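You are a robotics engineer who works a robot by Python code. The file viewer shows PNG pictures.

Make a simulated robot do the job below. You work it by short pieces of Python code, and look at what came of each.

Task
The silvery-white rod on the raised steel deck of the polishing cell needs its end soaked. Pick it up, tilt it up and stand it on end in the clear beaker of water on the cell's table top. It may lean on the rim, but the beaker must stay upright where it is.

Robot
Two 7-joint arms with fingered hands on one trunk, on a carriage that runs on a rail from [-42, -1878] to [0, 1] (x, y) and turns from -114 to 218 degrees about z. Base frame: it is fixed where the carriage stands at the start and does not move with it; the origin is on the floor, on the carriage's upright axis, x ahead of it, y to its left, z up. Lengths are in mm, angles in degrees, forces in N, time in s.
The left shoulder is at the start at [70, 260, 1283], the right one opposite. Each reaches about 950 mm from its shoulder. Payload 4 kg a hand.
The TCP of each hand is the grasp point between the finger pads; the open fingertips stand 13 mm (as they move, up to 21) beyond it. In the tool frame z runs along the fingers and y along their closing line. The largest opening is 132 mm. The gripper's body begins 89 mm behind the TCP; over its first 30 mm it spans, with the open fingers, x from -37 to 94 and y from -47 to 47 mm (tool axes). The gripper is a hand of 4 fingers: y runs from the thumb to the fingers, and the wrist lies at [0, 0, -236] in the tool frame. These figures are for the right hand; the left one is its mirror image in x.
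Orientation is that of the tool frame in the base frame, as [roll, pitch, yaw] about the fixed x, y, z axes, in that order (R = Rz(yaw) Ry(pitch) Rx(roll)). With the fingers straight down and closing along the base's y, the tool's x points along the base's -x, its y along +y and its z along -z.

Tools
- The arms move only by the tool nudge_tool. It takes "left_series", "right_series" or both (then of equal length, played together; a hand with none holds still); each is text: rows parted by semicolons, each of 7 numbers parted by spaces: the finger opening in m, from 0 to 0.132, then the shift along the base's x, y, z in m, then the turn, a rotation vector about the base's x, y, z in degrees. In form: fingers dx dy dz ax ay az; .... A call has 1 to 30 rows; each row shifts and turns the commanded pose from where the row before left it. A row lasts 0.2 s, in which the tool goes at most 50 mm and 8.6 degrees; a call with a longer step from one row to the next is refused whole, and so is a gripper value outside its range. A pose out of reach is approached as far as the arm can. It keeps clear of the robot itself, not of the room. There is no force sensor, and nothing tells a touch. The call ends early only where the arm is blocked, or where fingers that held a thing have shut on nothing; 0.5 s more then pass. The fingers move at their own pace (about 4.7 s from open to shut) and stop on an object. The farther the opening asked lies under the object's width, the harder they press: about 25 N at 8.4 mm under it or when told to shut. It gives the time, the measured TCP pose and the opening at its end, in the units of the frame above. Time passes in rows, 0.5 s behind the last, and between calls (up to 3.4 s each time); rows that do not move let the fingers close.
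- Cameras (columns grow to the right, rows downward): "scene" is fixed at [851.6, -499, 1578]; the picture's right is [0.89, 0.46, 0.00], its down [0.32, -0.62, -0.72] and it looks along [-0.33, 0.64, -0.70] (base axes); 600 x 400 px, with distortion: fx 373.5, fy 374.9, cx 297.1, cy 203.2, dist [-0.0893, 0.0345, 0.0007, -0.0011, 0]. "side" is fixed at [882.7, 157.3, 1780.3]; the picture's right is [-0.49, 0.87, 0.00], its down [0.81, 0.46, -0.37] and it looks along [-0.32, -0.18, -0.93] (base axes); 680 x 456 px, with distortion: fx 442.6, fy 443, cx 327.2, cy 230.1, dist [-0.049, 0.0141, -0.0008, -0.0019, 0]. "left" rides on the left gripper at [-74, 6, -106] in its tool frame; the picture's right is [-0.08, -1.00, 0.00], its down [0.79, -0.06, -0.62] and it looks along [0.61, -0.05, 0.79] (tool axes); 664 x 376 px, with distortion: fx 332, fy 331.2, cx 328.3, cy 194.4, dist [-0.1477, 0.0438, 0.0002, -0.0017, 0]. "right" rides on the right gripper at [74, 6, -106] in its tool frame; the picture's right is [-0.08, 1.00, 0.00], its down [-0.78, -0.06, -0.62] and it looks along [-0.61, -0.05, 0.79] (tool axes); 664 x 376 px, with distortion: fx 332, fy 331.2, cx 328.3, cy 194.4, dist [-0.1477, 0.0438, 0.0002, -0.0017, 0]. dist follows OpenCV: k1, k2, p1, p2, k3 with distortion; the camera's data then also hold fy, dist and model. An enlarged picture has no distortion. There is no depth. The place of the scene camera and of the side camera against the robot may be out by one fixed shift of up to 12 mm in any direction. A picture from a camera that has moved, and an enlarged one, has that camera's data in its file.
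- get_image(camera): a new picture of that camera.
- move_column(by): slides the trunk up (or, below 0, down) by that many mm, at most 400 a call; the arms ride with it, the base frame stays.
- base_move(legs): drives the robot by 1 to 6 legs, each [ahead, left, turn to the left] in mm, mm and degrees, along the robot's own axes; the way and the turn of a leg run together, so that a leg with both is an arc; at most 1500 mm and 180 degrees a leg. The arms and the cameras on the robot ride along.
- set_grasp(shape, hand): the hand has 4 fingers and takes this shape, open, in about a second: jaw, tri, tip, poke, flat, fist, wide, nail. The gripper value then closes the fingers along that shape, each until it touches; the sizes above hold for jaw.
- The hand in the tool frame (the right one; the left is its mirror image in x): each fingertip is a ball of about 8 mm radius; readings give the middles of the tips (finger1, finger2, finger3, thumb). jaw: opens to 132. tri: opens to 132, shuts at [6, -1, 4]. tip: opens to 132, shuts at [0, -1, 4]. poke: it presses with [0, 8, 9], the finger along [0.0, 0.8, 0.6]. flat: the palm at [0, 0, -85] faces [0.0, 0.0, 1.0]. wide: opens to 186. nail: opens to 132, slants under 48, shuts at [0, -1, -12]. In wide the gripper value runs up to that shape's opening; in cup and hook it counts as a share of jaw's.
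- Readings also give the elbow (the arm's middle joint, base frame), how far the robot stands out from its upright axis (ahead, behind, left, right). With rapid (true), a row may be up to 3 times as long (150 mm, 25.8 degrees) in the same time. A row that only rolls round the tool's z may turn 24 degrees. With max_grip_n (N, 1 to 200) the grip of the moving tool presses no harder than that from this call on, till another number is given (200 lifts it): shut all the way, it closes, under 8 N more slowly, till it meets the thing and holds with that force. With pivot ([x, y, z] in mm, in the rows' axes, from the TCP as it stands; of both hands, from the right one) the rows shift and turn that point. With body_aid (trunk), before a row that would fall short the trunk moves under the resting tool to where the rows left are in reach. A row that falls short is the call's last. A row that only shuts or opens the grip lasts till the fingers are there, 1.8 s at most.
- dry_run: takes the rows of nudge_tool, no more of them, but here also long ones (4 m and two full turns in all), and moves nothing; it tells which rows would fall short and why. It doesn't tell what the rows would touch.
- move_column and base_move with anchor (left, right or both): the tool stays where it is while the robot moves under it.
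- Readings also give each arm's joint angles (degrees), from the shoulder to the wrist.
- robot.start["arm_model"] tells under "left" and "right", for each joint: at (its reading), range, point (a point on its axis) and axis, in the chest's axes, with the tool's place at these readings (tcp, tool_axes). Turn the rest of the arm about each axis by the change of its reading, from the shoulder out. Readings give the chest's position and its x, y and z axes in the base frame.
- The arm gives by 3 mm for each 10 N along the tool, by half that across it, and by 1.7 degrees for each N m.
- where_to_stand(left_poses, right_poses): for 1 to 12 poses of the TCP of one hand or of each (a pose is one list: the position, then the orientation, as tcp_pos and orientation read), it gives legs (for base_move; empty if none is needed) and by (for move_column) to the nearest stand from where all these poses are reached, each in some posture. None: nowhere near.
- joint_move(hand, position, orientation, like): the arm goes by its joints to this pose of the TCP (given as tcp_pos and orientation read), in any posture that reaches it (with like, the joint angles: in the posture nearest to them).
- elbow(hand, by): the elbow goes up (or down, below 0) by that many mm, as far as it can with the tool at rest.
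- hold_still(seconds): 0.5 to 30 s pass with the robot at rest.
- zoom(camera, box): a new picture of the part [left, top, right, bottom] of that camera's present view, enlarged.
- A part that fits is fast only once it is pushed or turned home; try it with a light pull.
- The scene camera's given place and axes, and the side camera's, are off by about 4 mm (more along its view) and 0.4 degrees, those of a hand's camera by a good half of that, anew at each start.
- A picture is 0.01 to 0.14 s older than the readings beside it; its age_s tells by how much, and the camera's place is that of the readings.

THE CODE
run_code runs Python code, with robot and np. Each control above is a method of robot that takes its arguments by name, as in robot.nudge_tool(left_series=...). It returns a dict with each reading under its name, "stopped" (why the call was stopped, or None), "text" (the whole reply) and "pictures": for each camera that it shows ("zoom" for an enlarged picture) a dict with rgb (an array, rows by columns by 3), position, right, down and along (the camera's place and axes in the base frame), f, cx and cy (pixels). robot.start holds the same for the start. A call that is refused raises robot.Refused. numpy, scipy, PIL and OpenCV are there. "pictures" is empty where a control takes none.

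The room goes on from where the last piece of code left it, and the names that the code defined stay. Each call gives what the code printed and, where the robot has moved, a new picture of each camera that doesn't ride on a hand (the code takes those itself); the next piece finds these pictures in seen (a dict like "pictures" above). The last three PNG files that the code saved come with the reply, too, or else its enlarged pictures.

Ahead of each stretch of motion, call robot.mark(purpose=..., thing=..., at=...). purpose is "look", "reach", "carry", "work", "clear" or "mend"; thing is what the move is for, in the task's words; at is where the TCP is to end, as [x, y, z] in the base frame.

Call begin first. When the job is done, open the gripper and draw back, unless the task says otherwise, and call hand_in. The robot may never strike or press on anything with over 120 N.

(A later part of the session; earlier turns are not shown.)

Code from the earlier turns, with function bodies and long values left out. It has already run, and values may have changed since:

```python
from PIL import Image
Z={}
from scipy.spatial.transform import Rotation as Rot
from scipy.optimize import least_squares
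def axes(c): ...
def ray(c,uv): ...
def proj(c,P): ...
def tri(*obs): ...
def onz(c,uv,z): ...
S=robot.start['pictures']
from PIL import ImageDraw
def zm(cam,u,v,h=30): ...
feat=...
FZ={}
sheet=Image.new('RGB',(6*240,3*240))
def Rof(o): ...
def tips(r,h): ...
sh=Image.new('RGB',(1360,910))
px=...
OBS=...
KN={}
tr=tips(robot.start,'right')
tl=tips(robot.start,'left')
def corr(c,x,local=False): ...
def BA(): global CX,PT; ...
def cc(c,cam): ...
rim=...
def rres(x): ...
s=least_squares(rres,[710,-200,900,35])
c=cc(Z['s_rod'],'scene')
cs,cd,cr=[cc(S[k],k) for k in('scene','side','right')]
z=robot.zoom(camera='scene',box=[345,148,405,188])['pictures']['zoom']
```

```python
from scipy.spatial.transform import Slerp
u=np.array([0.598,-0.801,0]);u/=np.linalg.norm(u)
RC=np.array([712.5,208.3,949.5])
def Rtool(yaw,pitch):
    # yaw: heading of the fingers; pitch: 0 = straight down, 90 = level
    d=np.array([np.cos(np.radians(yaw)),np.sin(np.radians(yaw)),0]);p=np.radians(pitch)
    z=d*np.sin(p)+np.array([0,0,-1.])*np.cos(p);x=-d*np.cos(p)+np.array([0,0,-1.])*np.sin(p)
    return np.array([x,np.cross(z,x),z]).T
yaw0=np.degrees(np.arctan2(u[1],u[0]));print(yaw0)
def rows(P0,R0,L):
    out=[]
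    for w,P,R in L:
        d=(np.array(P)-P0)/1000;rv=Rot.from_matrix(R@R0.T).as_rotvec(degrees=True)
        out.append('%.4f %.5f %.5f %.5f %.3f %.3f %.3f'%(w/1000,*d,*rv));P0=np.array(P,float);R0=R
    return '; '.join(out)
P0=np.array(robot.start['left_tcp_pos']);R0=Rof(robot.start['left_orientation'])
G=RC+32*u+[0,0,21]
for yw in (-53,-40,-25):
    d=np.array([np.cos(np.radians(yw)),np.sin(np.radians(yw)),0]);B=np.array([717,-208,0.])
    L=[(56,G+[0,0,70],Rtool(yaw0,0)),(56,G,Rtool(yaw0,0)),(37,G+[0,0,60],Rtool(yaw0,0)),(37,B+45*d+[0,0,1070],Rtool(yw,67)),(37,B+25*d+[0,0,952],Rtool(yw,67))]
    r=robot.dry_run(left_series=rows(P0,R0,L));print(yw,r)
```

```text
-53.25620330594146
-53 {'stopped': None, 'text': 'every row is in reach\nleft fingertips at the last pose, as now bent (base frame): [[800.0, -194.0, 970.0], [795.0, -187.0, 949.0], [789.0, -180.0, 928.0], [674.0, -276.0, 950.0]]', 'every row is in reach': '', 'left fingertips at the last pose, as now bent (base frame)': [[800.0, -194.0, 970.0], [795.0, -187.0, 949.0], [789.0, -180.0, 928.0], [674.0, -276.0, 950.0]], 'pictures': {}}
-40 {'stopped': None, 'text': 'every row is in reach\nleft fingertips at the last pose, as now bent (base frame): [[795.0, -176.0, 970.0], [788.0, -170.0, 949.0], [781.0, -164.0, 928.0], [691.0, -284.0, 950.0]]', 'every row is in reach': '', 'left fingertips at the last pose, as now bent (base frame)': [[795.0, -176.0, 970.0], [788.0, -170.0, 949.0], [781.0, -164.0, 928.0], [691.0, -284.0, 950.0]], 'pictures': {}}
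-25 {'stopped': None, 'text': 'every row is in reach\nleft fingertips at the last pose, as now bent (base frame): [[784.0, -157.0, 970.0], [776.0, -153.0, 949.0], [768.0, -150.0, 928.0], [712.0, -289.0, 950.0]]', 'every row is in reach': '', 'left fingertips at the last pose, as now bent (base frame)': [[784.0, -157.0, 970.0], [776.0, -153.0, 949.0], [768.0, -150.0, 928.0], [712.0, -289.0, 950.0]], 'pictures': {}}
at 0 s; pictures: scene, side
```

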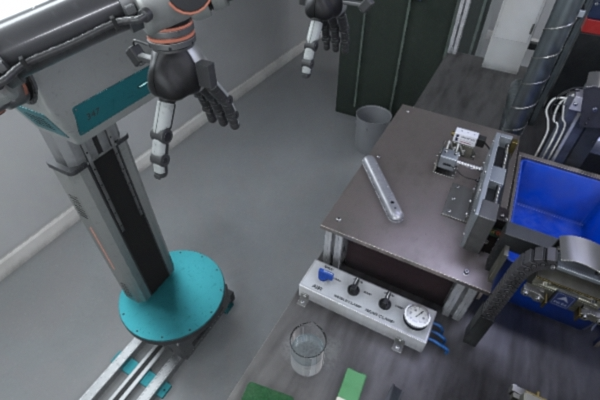

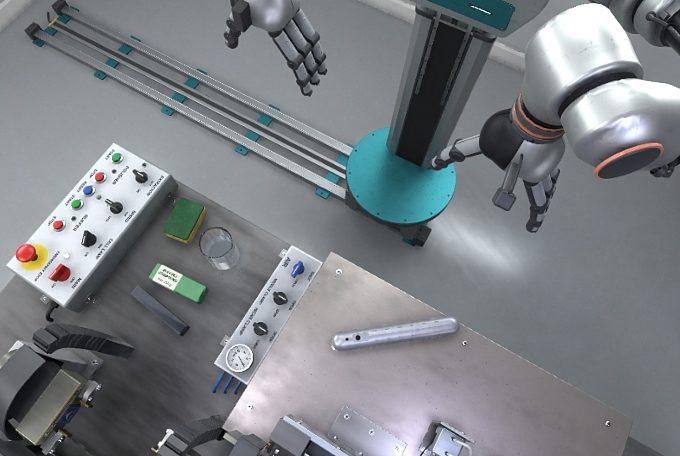

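```python
AM=robot.start['arm_model']['left']
def fk(q,chest=(0,0,1283)):
    R=np.eye(3);t=np.array(chest,float);pts=[];axs=[]
    for i in range(7):
        p=np.array(AM['point'][i]);a=np.array(AM['axis'][i]);a=a/np.linalg.norm(a)
        pts.append(R@p+t);axs.append(R@a)
        Ri=Rot.from_rotvec(a*np.radians(q[i]-AM['at'][i])).as_matrix()
        t=t+R@(p-Ri@p);R=R@Ri
    return R@np.array(AM['tcp'])+t,R@np.array(AM['tool_axes']).T,np.array(pts),np.array(axs)
lo,hi=np.array(AM['range']).T
def ik(P,R,q0):
    def f(q):
        p,r,_,_=fk(q);return np.r_[p-P,5*Rot.from_matrix(r@R.T).as_rotvec(degrees=True),0.05*(q-q0)]
    return least_squares(f,np.clip(q0,lo+1.1,hi-1.1),bounds=(lo+1,hi-1)).x
def dbox(p,a,b): return np.linalg.norm(np.maximum(0,np.maximum(np.array(a)-p,p-np.array(b))))
def clear(q,chest=(0,0,1283)):
    P,R,pts,axs=fk(q,chest);W=pts[5];E=pts[3]
    sp=[(W,58),(W+axs[5]*75,55),(P+R@[-74,6,-106],25),(P+R@[0,0,-160],48)]+[(E+(W-E)*s,55) for s in (0,.25,.5,.75)]+[(E+(W+axs[5]*75-E)*s,50) for s in (.5,.75)]
    dk=min(dbox(p,(630,22,800),(990,640,950))-r for p,r in sp)
    rh=min(min(dbox(p,(455,-245,1232),(530,-78,1380)),np.linalg.norm(p-[491,-160,1481])-60)-r for p,r in sp)
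    return round(dk),round(rh),W.round(),E.round(),axs[5].round(2)
for yw in (-60,-53,-40):
    d=np.array([np.cos(np.radians(yw)),np.sin(np.radians(yw)),0])
    L=[(56,G+[0,0,70],Rtool(yaw0,0)),(56,G,Rtool(yaw0,0)),(37,G+[0,0,60],Rtool(yaw0,0)),(37,B+45*d+[0,0,1065],Rtool(yw,67)),(37,B+33*d+[0,0,952],Rtool(yw,67))]
    q=np.array(AM['at']);Pa,Ra=P0,R0
    print(yw)
    for w,P,R in L:
        sl=Slerp([0,1],Rot.from_matrix([Ra,R]));m=[]
        for s in np.linspace(.1,1,10):
            q=ik(Pa+(P-Pa)*s,sl(s).as_matrix(),q);m.append(clear(q)[:2])
        print(' ',q.round(),np.min(m,0),clear(q));Pa,Ra=P,R
```

```text
-60
  [  89.   16.  -90.   38.  -91.   90. -122.] [172 233] (172, 270, array([ 732.,  183., 1277.]), array([ 436.,  335., 1279.]), array([ 0.37,  0.93, -0.  ]))
  [  84.   15.  -90.   36.  -92.   84. -123.] [102 269] (102, 269, array([ 732.,  183., 1207.]), array([ 436.,  329., 1243.]), array([ 0.35,  0.94, -0.  ]))
  [  89.   16.  -90.   38.  -91.   89. -122.] [107 269] (161, 270, array([ 732.,  183., 1267.]), array([ 436.,  335., 1274.]), array([ 0.37,  0.93, -0.  ]))
  [  67.   -6.  -68.   42.  -88.   26. -128.] [113  66] (113, 66, array([ 631.,  -59., 1157.]), array([ 412.,  192., 1150.]), array([ 0.56,  0.6 , -0.57]))
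  [  54.  -11.  -59.   31.  -78.   23. -158.] [-11  73] (-11, 143, array([ 625.,  -48., 1044.]), array([ 372.,  164., 1086.]), array([ 0.15,  0.5 , -0.85]))
-53
  [  89.   16.  -90.   38.  -91.   90. -122.] [172 233] (172, 270, array([ 732.,  183., 1277.]), array([ 436.,  335., 1279.]), array([ 0.37,  0.93, -0.  ]))
  [  84.   15.  -90.   36.  -92.   84. -123.] [102 269] (102, 269, array([ 732.,  183., 1207.]), array([ 436.,  329., 1243.]), array([ 0.35,  0.94, -0.  ]))
  [  89.   16.  -90.   38.  -91.   89. -122.] [107 269] (161, 270, array([ 732.,  183., 1267.]), array([ 436.,  335., 1274.]), array([ 0.37,  0.93, -0.  ]))
  [  71.   -5.  -77.   46. -103.   21. -102.] [143  54] (143, 54, array([ 613.,  -70., 1157.]), array([ 422.,  201., 1173.]), array([ 0.73,  0.65, -0.19]))
  [  57.   -8.  -69.   36.  -88.   14. -135.] [ 2 61] (2, 138, array([ 606.,  -61., 1044.]), array([ 381.,  179., 1093.]), array([ 0.4 ,  0.65, -0.65]))
-40
  [  89.   16.  -90.   38.  -91.   90. -122.] [172 233] (172, 270, array([ 732.,  183., 1277.]), array([ 436.,  335., 1279.]), array([ 0.37,  0.93, -0.  ]))
  [  84.   15.  -90.   36.  -92.   84. -123.] [102 269] (102, 269, array([ 732.,  183., 1207.]), array([ 436.,  329., 1243.]), array([ 0.35,  0.94, -0.  ]))
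  [  89.   16.  -90.   38.  -91.   89. -122.] [107 269] (161, 270, array([ 732.,  183., 1267.]), array([ 436.,  335., 1274.]), array([ 0.37,  0.93, -0.  ]))
  [  75.   -5.  -78.   54. -143.   30.  -53.] [173  27] (182, 31, array([ 585.,  -97., 1157.]), array([ 427.,  196., 1194.]), array([0.69, 0.46, 0.55]))
  [  65.   -7.  -79.   48. -155.   21.  -49.] [98 39] (98, 109, array([ 576.,  -89., 1044.]), array([ 405.,  185., 1135.]), array([0.68, 0.41, 0.6 ]))
at 0 s; pictures: none, as the robot has not moved
```

```python
CMD=dict(P=np.array([534.3,212.0,1244.7]),R=R0.copy(),w=132.)
def ease(n):
    t=np.arange(1,n+1)/n;return 0.7*(3*t**2-2*t**3)+0.3*t
def bez(C,s):
    C=[np.array(c,float) for c in C]
    while len(C)>1:C=[a+(b-a)*s for a,b in zip(C,C[1:])]
    return C[0]
def path(C,R1,w1,n):
    sl=Slerp([0,1],Rot.from_matrix([CMD['R'],R1]))
    return [(CMD['w']+(w1-CMD['w'])*(i+1)/n,bez([CMD['P']]+C,s),sl(min(s,1)).as_matrix()) for i,s in enumerate(ease(n))]
def go(L,**kw):
    global last
    last=robot.nudge_tool(left_series=rows(CMD['P'],CMD['R'],L),**kw)
    CMD.update(w=L[-1][0],P=np.array(L[-1][1],float),R=L[-1][2])
    print('stopped',last['stopped'],'cmd',CMD['P'].round(1),Rot.from_matrix(CMD['R']).as_euler('xyz',degrees=True).round(1))
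    print('\n'.join(l for l in last['text'].split('\n') if not l.startswith('right_') or l.startswith('right_tcp')))
    return last
def save(p,n,k=1):
    im=Image.fromarray(p['rgb']);im.resize((im.width*k,im.height*k),Image.LANCZOS).save(n)
G=RC+33*u+[0,0,21]
robot.mark(purpose='reach',thing='silvery-white rod',at=G.round().tolist())
H=G+[0,0,45]
go(path([H+[-25,4,95],H],Rtool(yaw0,0),58,13))
hov=last
L1=robot.get_image(camera='left')['pictures']['left'];save(L1,'L1.png',2)
```

```text
stopped None cmd [ 732.2  181.9 1015.5] [-180.     0.   126.7]
time: 3.1
left_tcp_pos: [732.1, 180.8, 1013.8]
left_orientation: [180.0, 0.0, 127.0]
left_width: 59.0
left_shape: jaw
left_fingertips: [[-22.6, 38.1, 4.6], [-0.3, 37.9, 4.9], [22.5, 38.1, 5.3], [-0.3, -38.0, 3.9]]
left_joint angles: [88.0, 15.7, -92.3, 36.6, -88.8, 86.9, -122.1]
left_elbow: [439.7, 332.4, 1268.6]
right_tcp_pos: [491.3, -160.5, 1244.2]
left joints allow a turn about the tool's z of: [50.0, -290.0]
trunk travel left (down, up): [-760.0, 180.0]
robot x, y, heading: [1.3, 0.5, 0.0]
stands out: [808.0, 219.0, 398.0, 2090.0]
chest position: [-0.2, -1.3, 1282.6]
chest axes: [[1.0, 0.0, -0.0001], [0.0, 1.0, 0.0], [0.0001, 0.0, 1.0]]
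at 3 s; pictures: scene, side, L1.png
```

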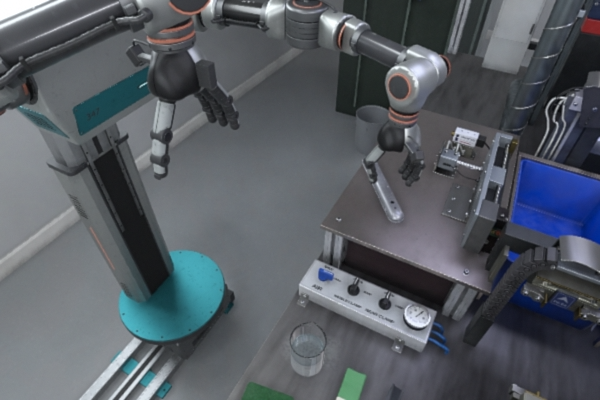

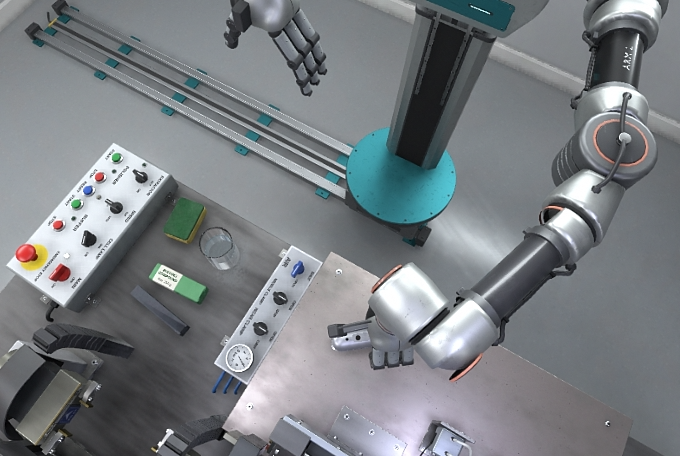

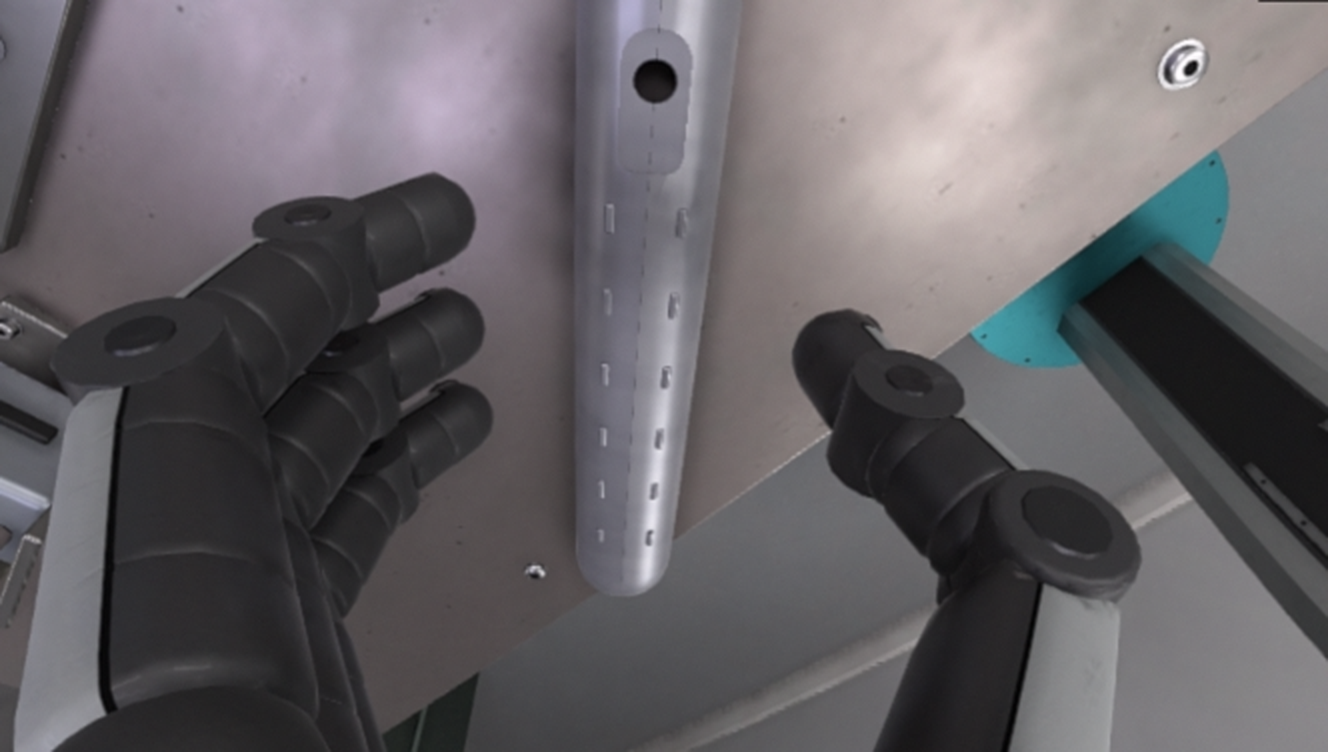

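```python
h=lambda p:(np.array(p)+.5)/2-.5
for n,p in dict(bh=(655,81),A=(1191,67),B=(534,573),t1b=(609,218),t1a=(683,222),t6b=(601,535),t6a=(650,538)).items():
    print(n,proj(L1,PT[n])[0].round(1),h(p));OBS.append((n,'left',L1,h(p),.5))
BA()
z=robot.zoom(camera='scene',box=[345,135,450,205])['pictures']['zoom'];Z['s_h1']=z
im=Image.fromarray(z['rgb']).resize((1200,792),Image.LANCZOS);dr=ImageDraw.Draw(im);c=cc(z,'scene')
for P in tips(last,'left'):
    a,b=proj(c,P)[0]*2+.5;rr=16*c['f']/((P-c['position'])@c['along']);dr.ellipse((a-rr,b-rr,a+rr,b+rr),outline='red')
im.save('a.png')
im=Image.fromarray(L1['rgb']).resize((1328,752),Image.LANCZOS);dr=ImageDraw.Draw(im);c=cc(L1,'left')
for P in tips(last,'left'):
    a,b=proj(c,P)[0]*2+.5;rr=16*c['f']/((P-c['position'])@c['along']);dr.ellipse((a-rr,b-rr,a+rr,b+rr),outline='red')
im.save('b.png')
```

```text
bh [334.4  44.9] [327.25  40.25]
A [595.5  38.5] [595.25  33.25]
B [271.8 286.6] [266.75 286.25]
t1b [311.2 111.7] [304.25 108.75]
t1a [346.4 113.8] [341.25 110.75]
t6b [304.1 265.9] [300.25 267.25]
t6a [328.4 266.5] [324.75 268.75]
cost 20.34784417328318
{'scene': array([-1.36, -6.3 , -3.65,  0.04, -0.  ,  0.27]), 'side': array([-0.52, -3.23,  0.33,  0.2 , -0.03, -0.09]), 'right': array([ 0.63,  1.93,  4.09, -0.32, -0.16,  0.07]), 'left': array([ 1.81,  0.3 ,  2.19, -0.01,  0.07,  0.05])}
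A [661.7  58.7 955. ] [0.9 0.9 1.3]
B [667.6 327.9 954.1] [1.  1.4 1.5]
C [952.3  41.1 959.6] [1.3 1.1 1.7]
D [673.5 608.  953.8] [1.4 2.6 2.3]
E [646.7 -90.5 806.8] [1.2 1.  1.9]
F [879.  -95.5 807.3] [1.4 1.1 2. ]
bh [757.6 150.4 970.6] [1.  1.  1.6]
sh [769.7 134.5 971.7] [1.1 1.1 1.6]
sp [ 710.3 -170.8  895.4] [1.3 1.2 2.2]
t1a [731.3 170.8 970.6] [1.  1.1 1.6]
t1b [745.2 181.1 971.4] [1.  1.1 1.7]
t6a [662.2 262.4 970.9] [1.  1.3 1.5]
t6b [675.7 272.7 971. ] [1.  1.3 1.5]
[('A', 'scene', 0.1), ('B', 'scene', 0.3), ('C', 'scene', 0.0), ('D', 'scene', 0.1), ('E', 'scene', 0.0), ('F', 'scene', 0.1), ('A', 'side', 0.0), ('B', 'side', 0.1), ('C', 'side', 0.1), ('D', 'side', 0.1), ('E', 'side', 0.0), ('F', 'side', 0.0), ('A', 'right', 0.1), ('B', 'right', 0.1), ('C', 'right', 0.1), ('E', 'right', 0.0), ('F', 'right', 0.1), ('bh', 'scene', 0.1), ('bh', 'side', 0.1), ('sh', 'scene', 0.1), ('sh', 'side', 0.1), ('t6a', 'scene', 1.6), ('t6a', 'side', 0.4), ('t6b', 'scene', 0.9), ('t6b', 'side', 0.1), ('t1a', 'scene', 0.1), ('t1a', 'side', 0.1), ('t1b', 'scene', 0.2), ('t1b', 'side', 0.0), ('t6a', 'right', 0.4), ('t6b', 'right', 0.4), ('sp', 'scene', 0.3), ('sp', 'side', 0.5), ('sp', 'right', 0.5), ('r0', 'scene', 2.3), ('r1', 'scene', 2.3), ('r2', 'scene', 1.2), ('r3', 'scene', 0.6), ('r0', 'side', 0.8), ('r1', 'side', 0.8), ('r2', 'side', 0.8), ('r3', 'side', 1.1), ('l2', 'scene', 0.3), ('l1', 'scene', 0.8), ('l0', 'scene', 0.4), ('l3', 'scene', 0.5), ('l0', 'side', 0.9), ('l3', 'side', 0.5), ('bh', 'left', 0.1), ('A', 'left', 0.3), ('B', 'left', 0.8), ('t1b', 'left', 0.1), ('t1a', 'left', 0.2), ('t6b', 'left', 0.4), ('t6a', 'left', 0.7)]
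at 3 s; pictures: a.png, b.png
```

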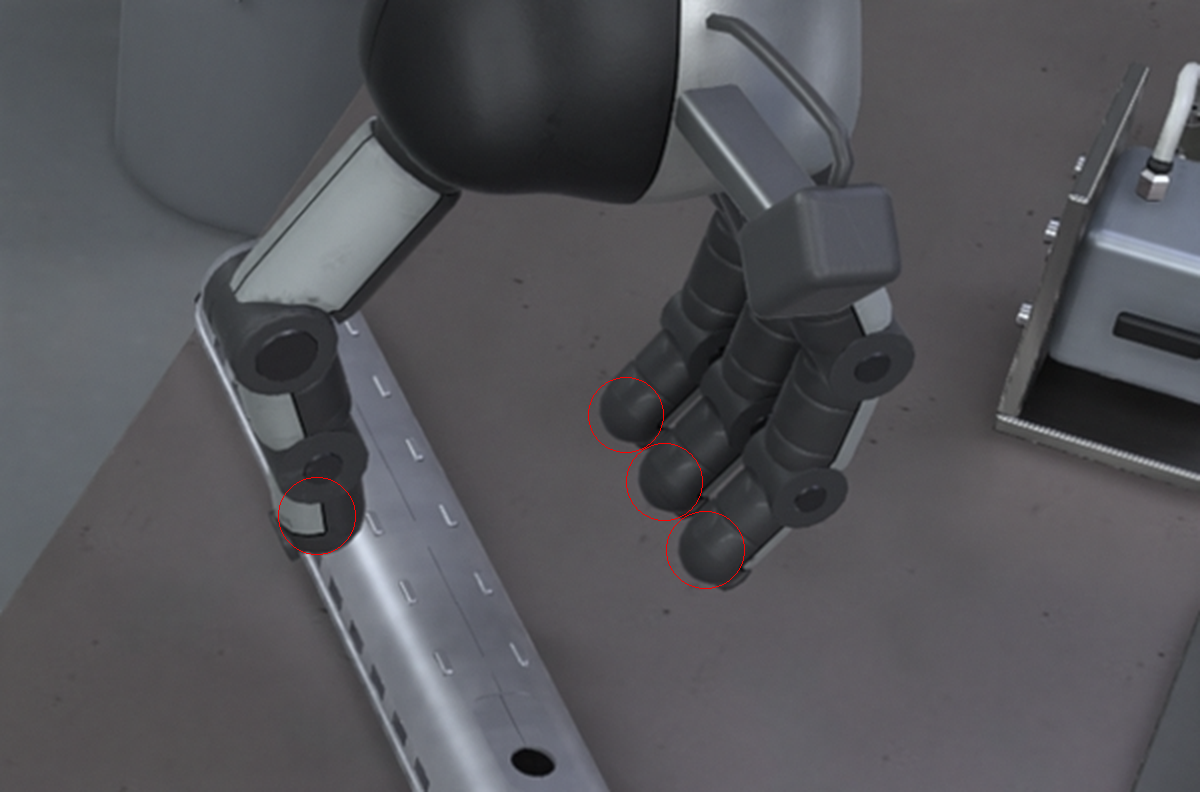

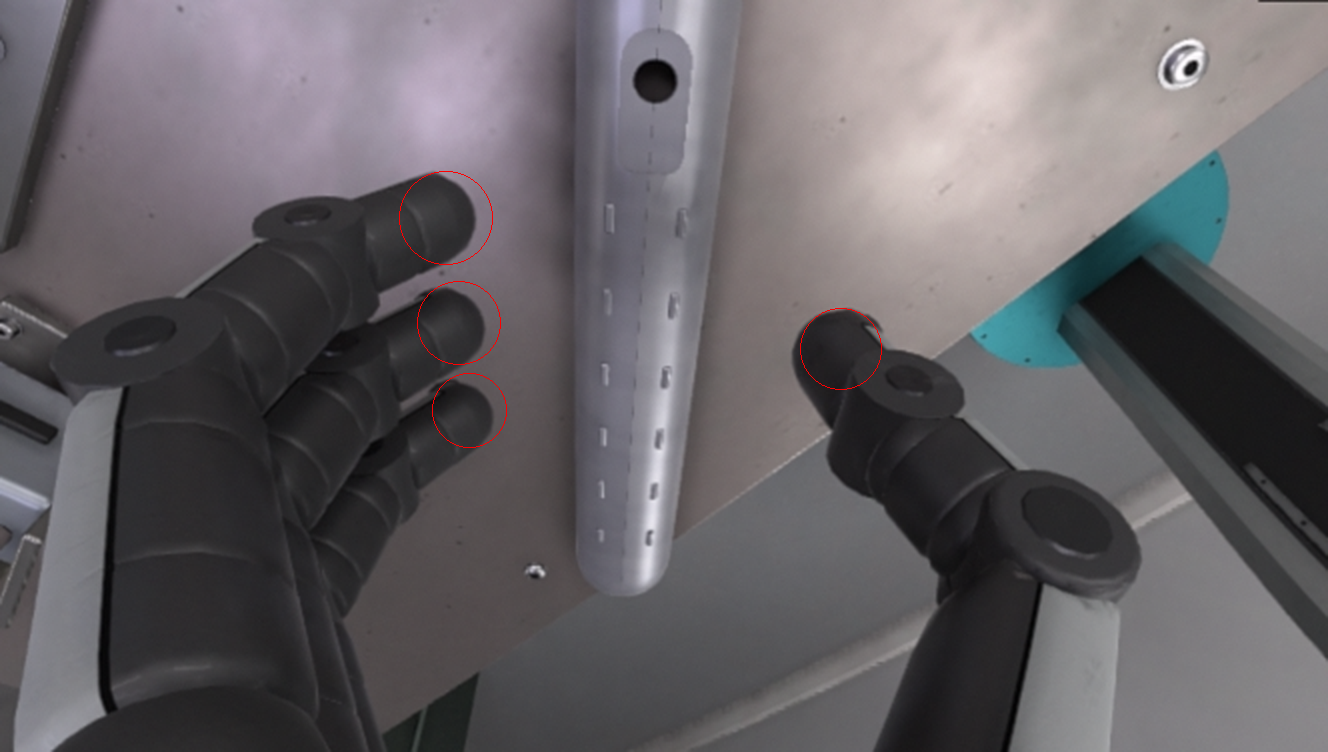

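```python
G=CMD['P']+np.array([0.8,0.6,-50.0])
robot.mark(purpose='reach',thing='silvery-white rod',at=G.round().tolist())
L=path([G],CMD['R'],52,6)
L+=[(52,G,CMD['R']),(22,G,CMD['R']),(22,G,CMD['R'])]
go(L)
L2=robot.get_image(camera='left')['pictures']['left'];save(L2,'L2.png',2);gr=last
z=robot.zoom(camera='scene',box=[335,145,455,230])['pictures']['zoom'];save(z,'a.png',2)
```

```text
stopped None cmd [733.  182.5 965.5] [-180.     0.   126.7]
time: 6.2
left_tcp_pos: [733.9, 183.0, 965.2]
left_orientation: [180.0, 0.1, 127.0]
left_width: 31.3
left_shape: jaw
left_fingertips: [[-23.9, 23.1, 5.5], [0.7, 22.4, 6.1], [22.7, 22.6, 5.5], [0.8, -22.5, 2.0]]
left_joint angles: [84.0, 14.7, -92.8, 34.2, -89.6, 82.9, -123.4]
left_elbow: [436.3, 322.4, 1243.0]
right_tcp_pos: [491.0, -160.5, 1244.3]
left joints allow a turn about the tool's z of: [40.0, -290.0]
trunk travel left (down, up): [-760.0, 180.0]
robot x, y, heading: [1.3, 0.5, 0.0]
stands out: [808.0, 219.0, 392.0, 2090.0]
chest position: [-0.5, -1.2, 1282.6]
chest axes: [[1.0, 0.0, 0.0002], [0.0, 1.0, 0.0], [-0.0002, 0.0, 1.0]]
at 6 s; pictures: scene, side, L2.png, a.png
```

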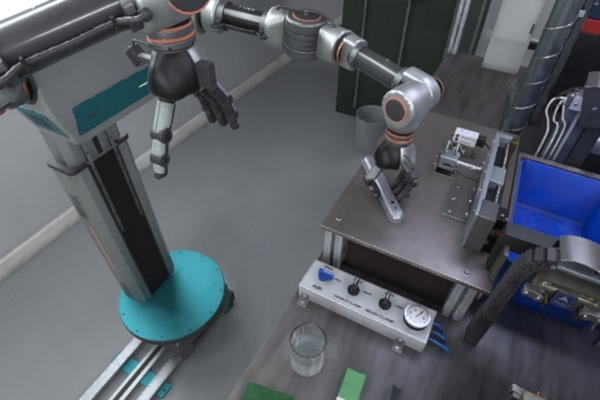

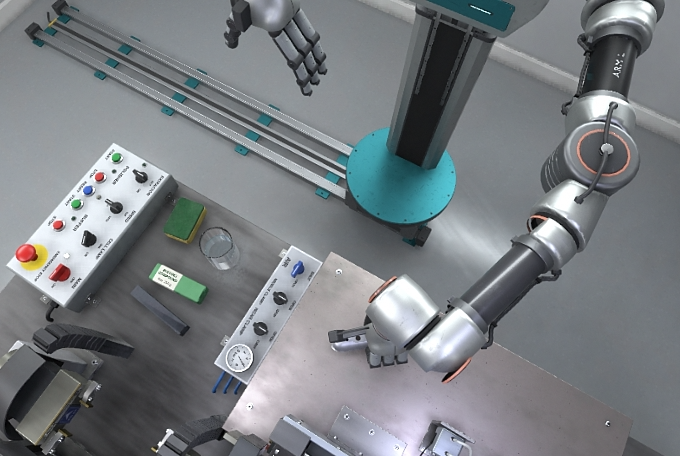

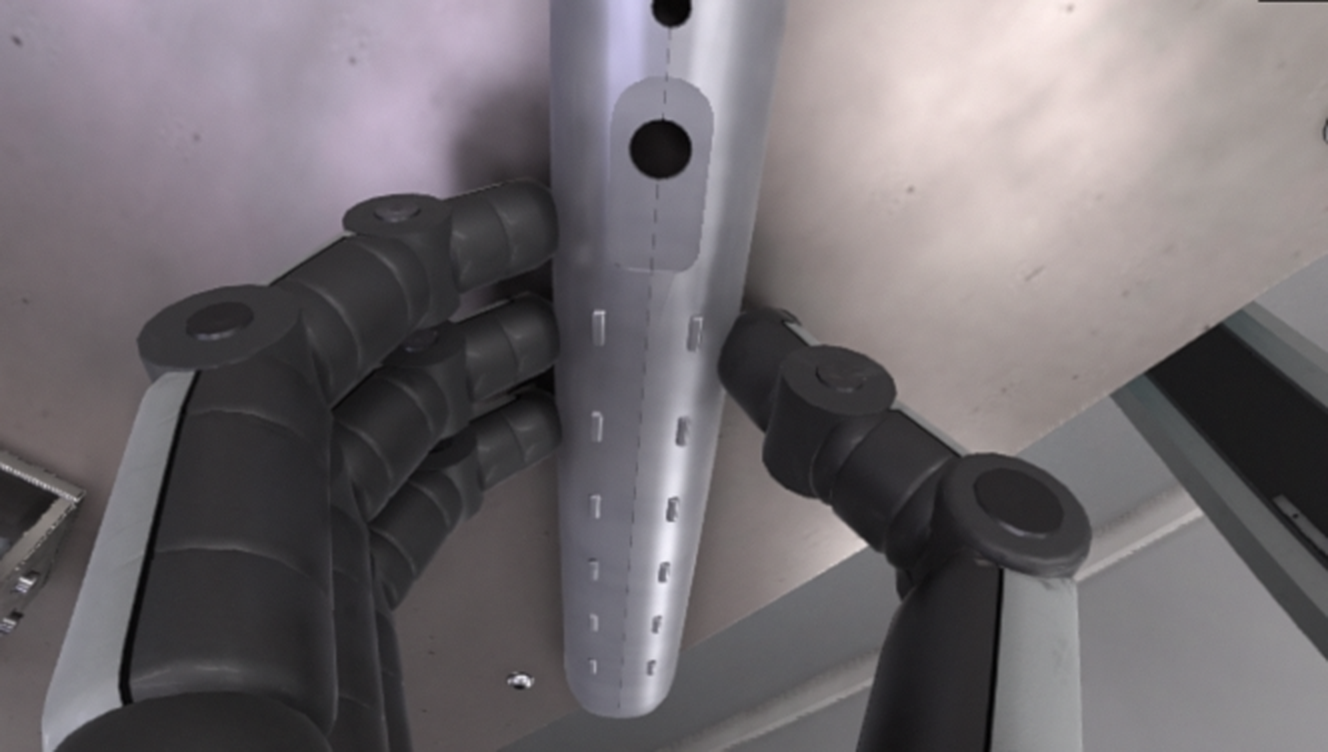

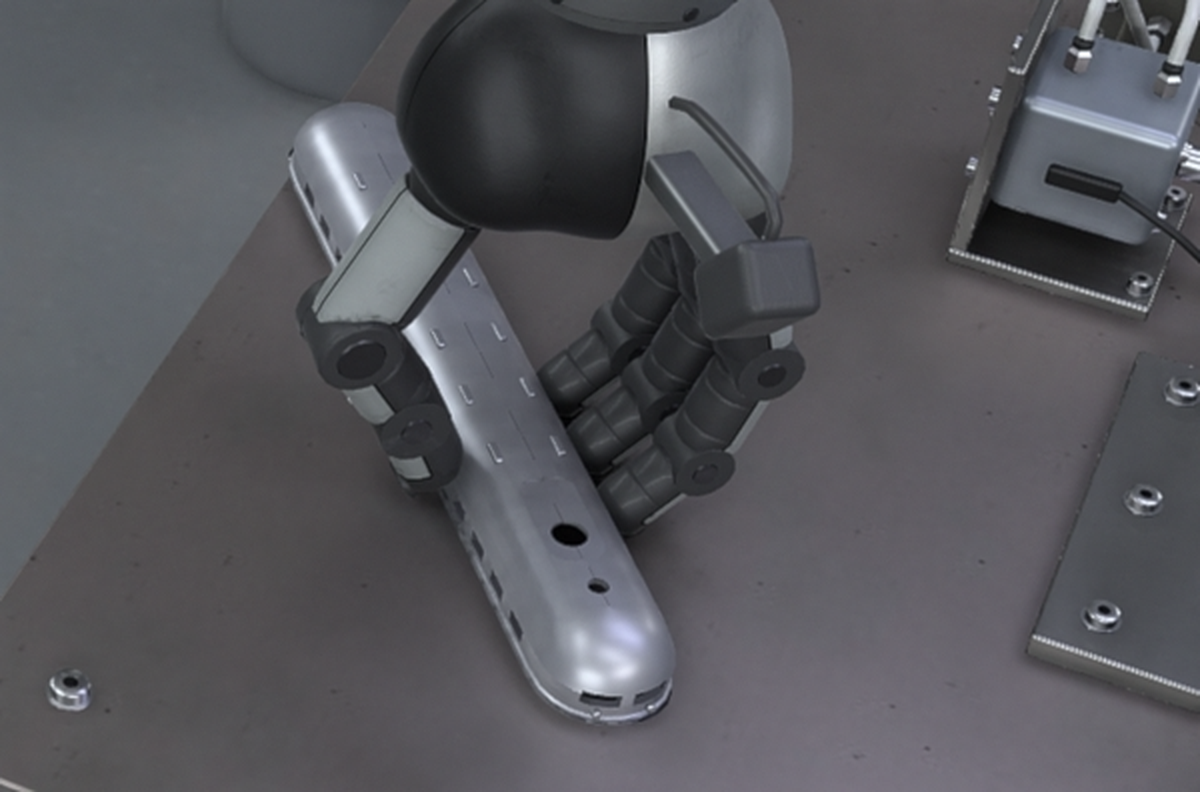

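```python
s=least_squares(rres,[710,-200,900,35]);RIM=s.x;print(RIM.round(1))
robot.mark(purpose='carry',thing='silvery-white rod',at=[742,-230,948])
go(path([CMD['P']+[0,0,30]],CMD['R'],22,5))
L3=robot.get_image(camera='left')['pictures']['left'];save(L3,'L3.png',2);lf=last
z=robot.zoom(camera='scene',box=[335,135,455,220])['pictures']['zoom'];save(z,'a.png',2);Z['s_lift']=z
```

```text
[ 718.3 -208.1  894.9   34.4]
stopped stopped in row 5 (left hand): the held thing left the tool; the commanded pose is now the measured one cmd [733.  182.5 995.5] [-180.     0.   126.7]
time: 7.3
left_tcp_pos: [732.2, 183.4, 992.2]
left_orientation: [179.9, 0.1, 127.0]
left_width: 20.3
left_shape: jaw
left_fingertips: [[-23.1, 17.8, 5.2], [0.1, 19.3, 6.6], [22.6, 17.7, 5.4], [-0.5, -18.7, 2.6]]
left_joint angles: [86.2, 15.5, -92.5, 36.0, -89.3, 84.9, -122.4]
left_elbow: [438.0, 328.8, 1259.2]
right_tcp_pos: [490.9, -161.6, 1244.6]
left joints allow a turn about the tool's z of: [50.0, -290.0]
trunk travel left (down, up): [-760.0, 180.0]
robot x, y, heading: [1.3, 0.5, 0.0]
stands out: [806.0, 218.0, 397.0, 2090.0]
chest position: [-2.3, -1.6, 1282.3]
chest axes: [[1.0, 0.0, 0.0006], [0.0, 1.0, 0.0001], [-0.0006, -0.0001, 1.0]]
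stopped in row 5 (left hand): the held thing left the tool; the commanded pose is now the measured one
at 7 s; pictures: scene, side, L3.png, a.png
```

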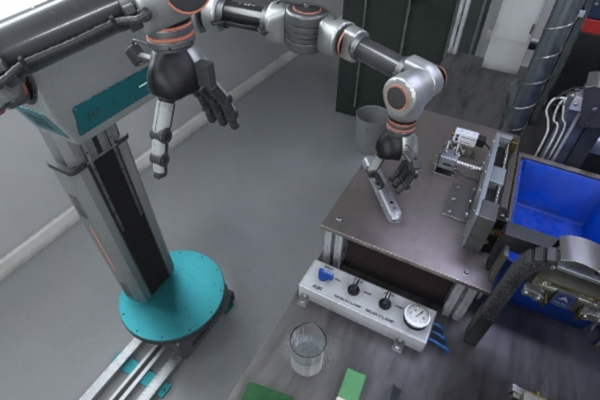

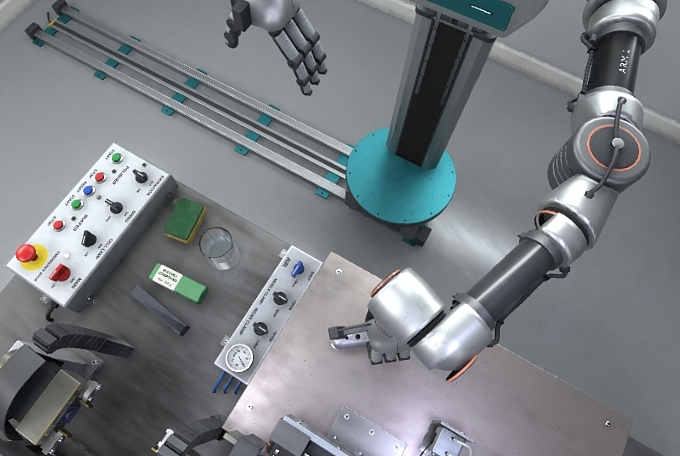

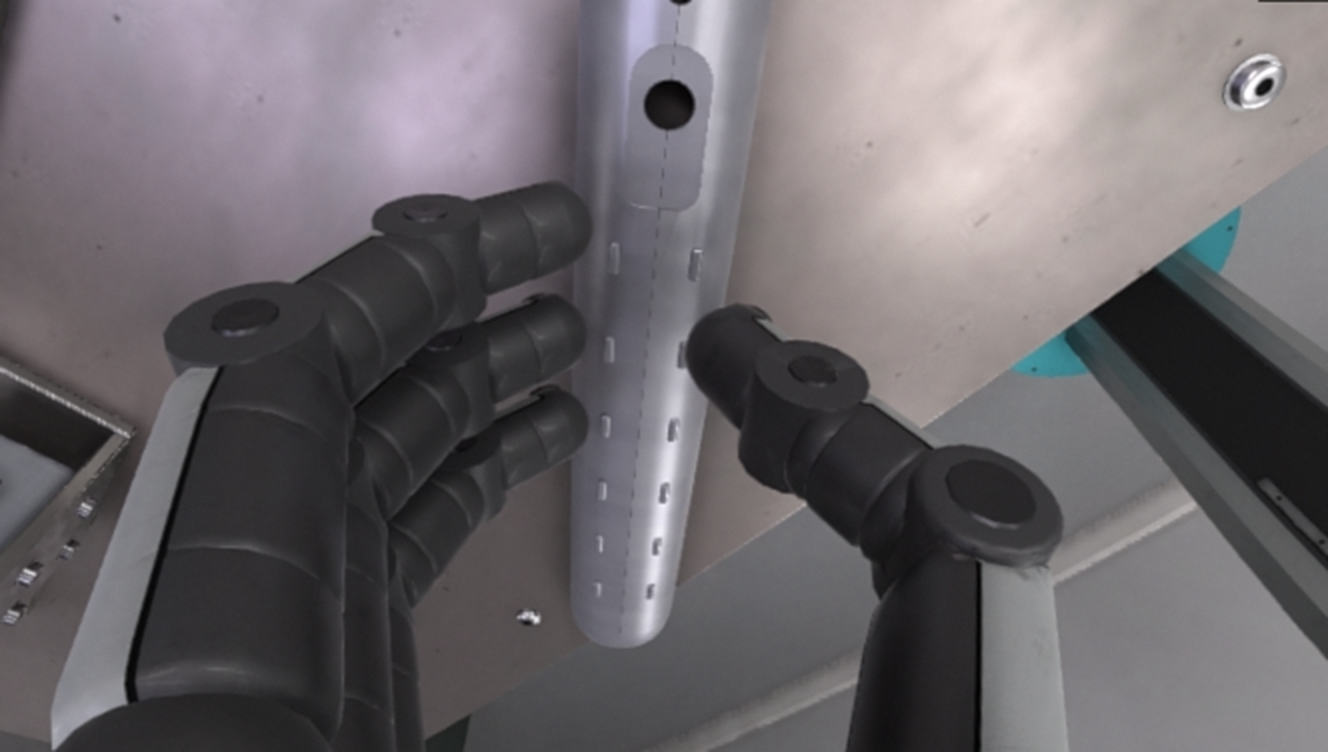

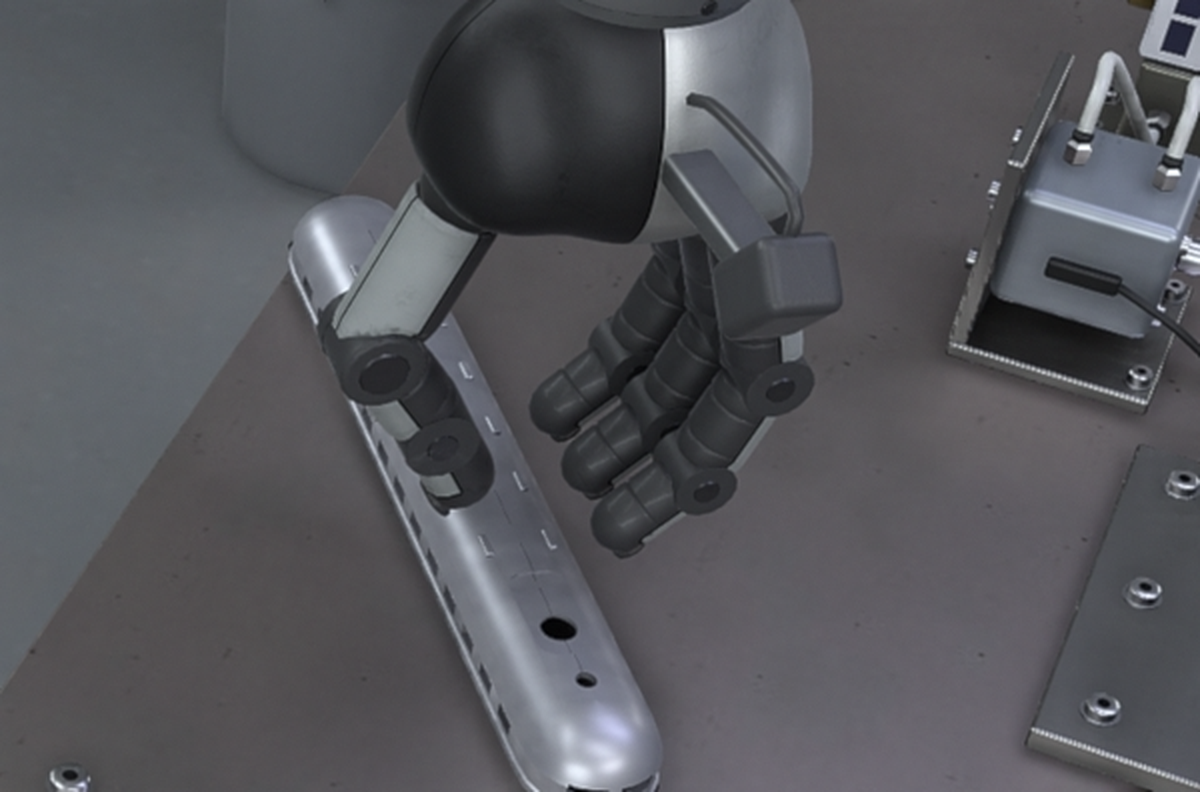

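```python
CMD.update(P=np.array(last['left_tcp_pos']),R=Rof(last['left_orientation']))
Z['e_s']=robot.zoom(camera='scene',box=[345,148,405,188])['pictures']['zoom']
Z['e_r']=robot.zoom(camera='right',box=[590,110,664,160])['pictures']['zoom']
Z['f_s']=robot.zoom(camera='scene',box=[365,190,425,230])['pictures']['zoom']
def crop(z,box,k,n):
    im=Image.fromarray(z['rgb']).crop(box);im.resize((im.width*k,im.height*k),Image.BICUBIC).save(n)
crop(Z['e_s'],(140,50,400,300),4,'a.png')
save(Z['e_r'],'b.png',2)
crop(Z['f_s'],(130,100,430,340),4,'c.png')
```

```text
at 7 s; pictures: a.png, b.png, c.png
```

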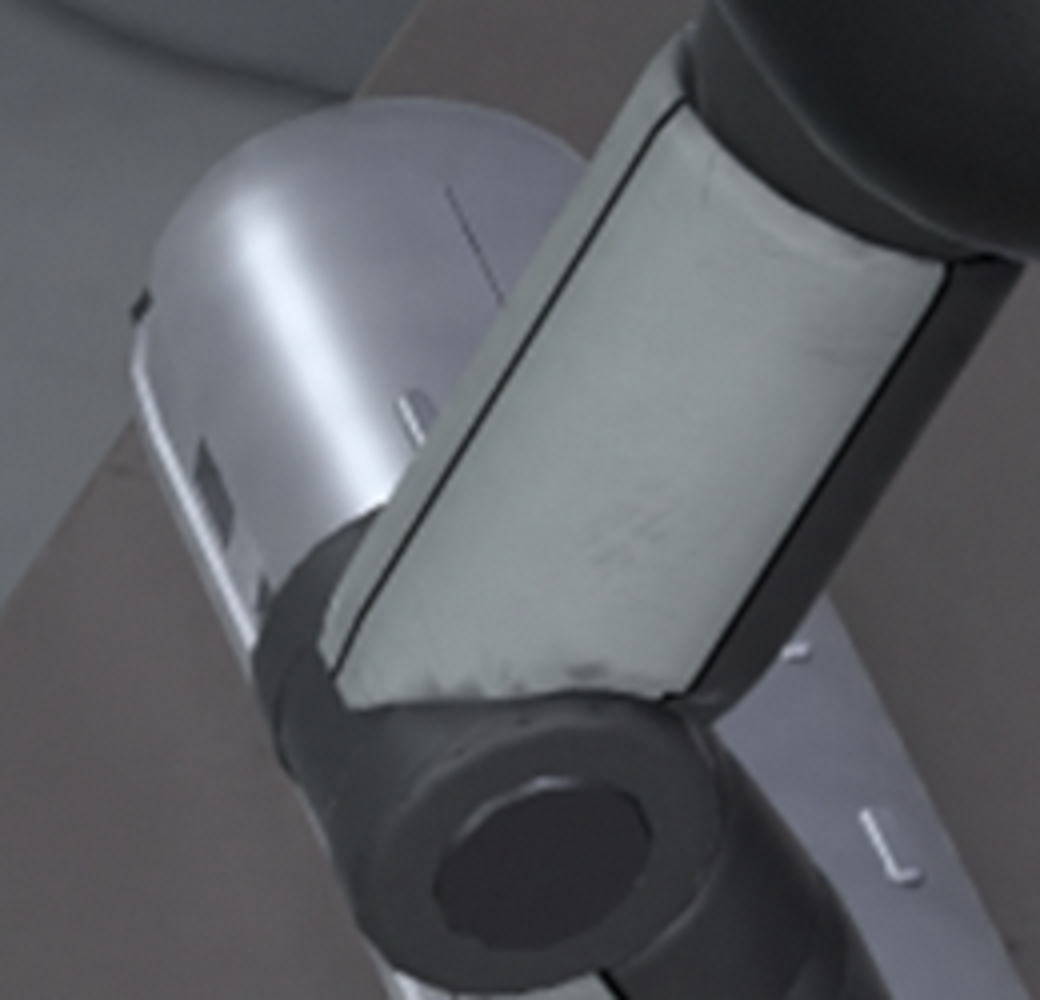

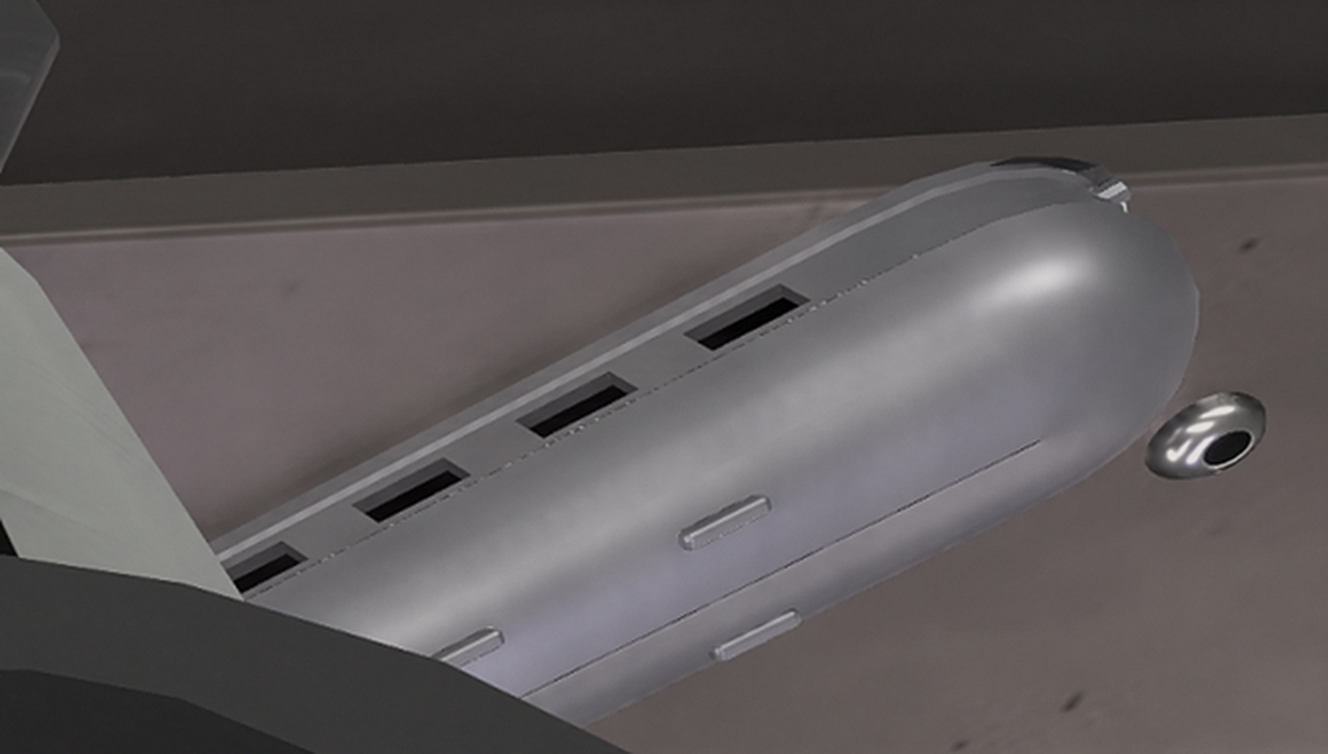

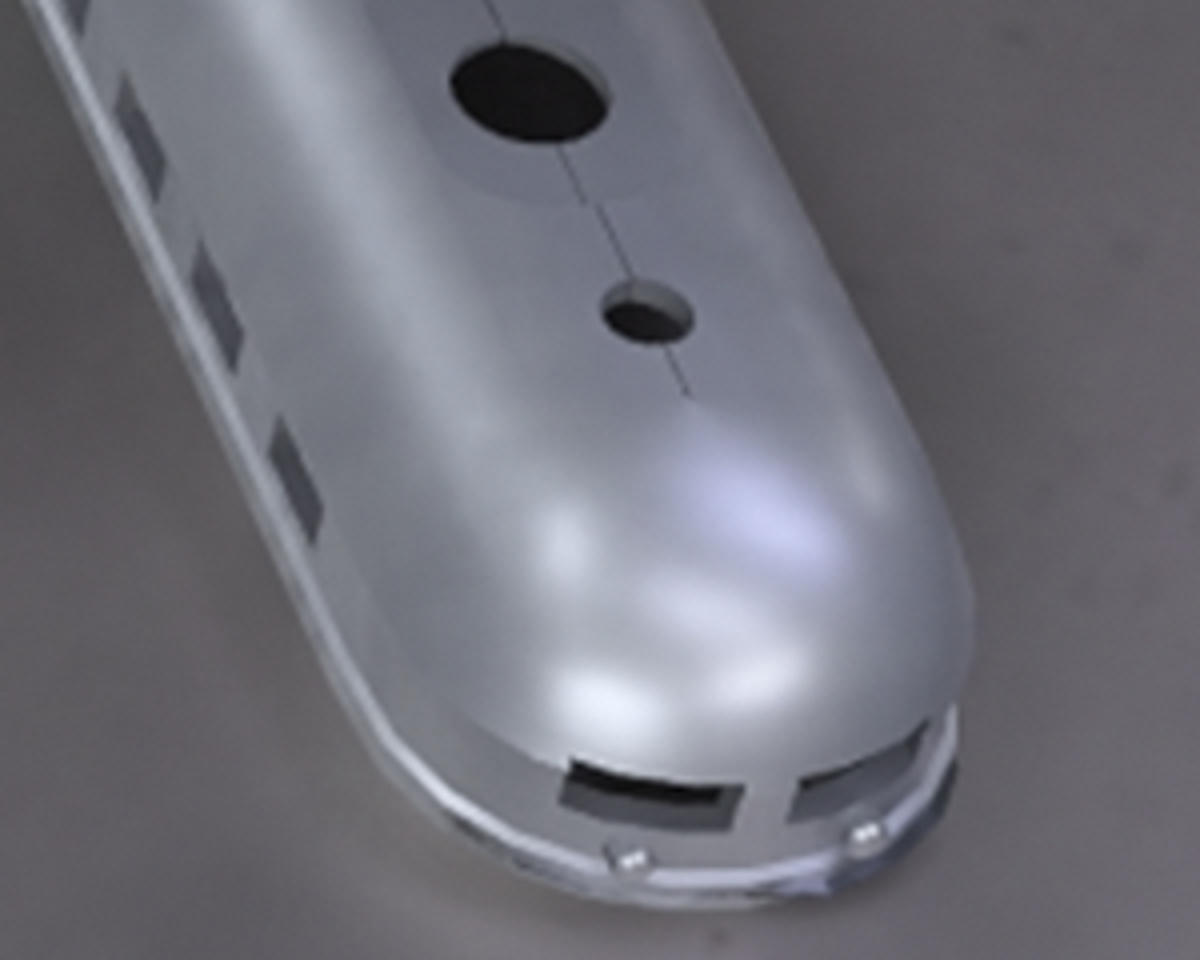

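```python
es=cc(Z['e_s'],'scene');er=cc(Z['e_r'],'right')
f4=lambda p,o:(np.array(p)+.5)/4-.5+o
for n,a,b in [('win top far',(203,437),(811,301)),('win bot far',(193,473),(782,283)),('win top near',(236,510),(712,350)),('win bot near',(226,548),(683,334)),('seam end',(447,186),(1042,439)),('speck',(120,467),(800,218))]:
    print(n,tri((es,f4(a,(140,50))),(er,h(b))))
print('screwB',onz(er,h((1228,448)),954.1),onz(er,h((1205,433)),951))
Z['l_end']=robot.zoom(camera='left',box=[240,265,360,335])['pictures']['zoom'];save(Z['l_end'],'a.png',2)
Z['l_A']=robot.zoom(camera='left',box=[420,0,664,138])['pictures']['zoom'];save(Z['l_A'],'b.png',2)
Z['d_A']=robot.zoom(camera='side',box=[315,248,405,308])['pictures']['zoom'];save(Z['d_A'],'c.png',2)
```

```text
win top far (array([644.9, 270.1, 959.6]), [0.7, 0.7])
win bot far (array([644.6, 270. , 956.3]), [0.5, 0.5])
win top near (array([649.7, 263.4, 959.7]), [0.6, 0.6])
win bot near (array([649.5, 263. , 956.6]), [0.5, 0.5])
seam end (array([654.5, 286.4, 973.1]), [0.6, 0.6])
speck (array([639.2, 271.2, 953.6]), [0.2, 0.2])
screwB [669.35336323 329.41134592 954.1       ] [669.2881392  329.74320887 951.        ]
at 7 s; pictures: a.png, b.png, c.png
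```

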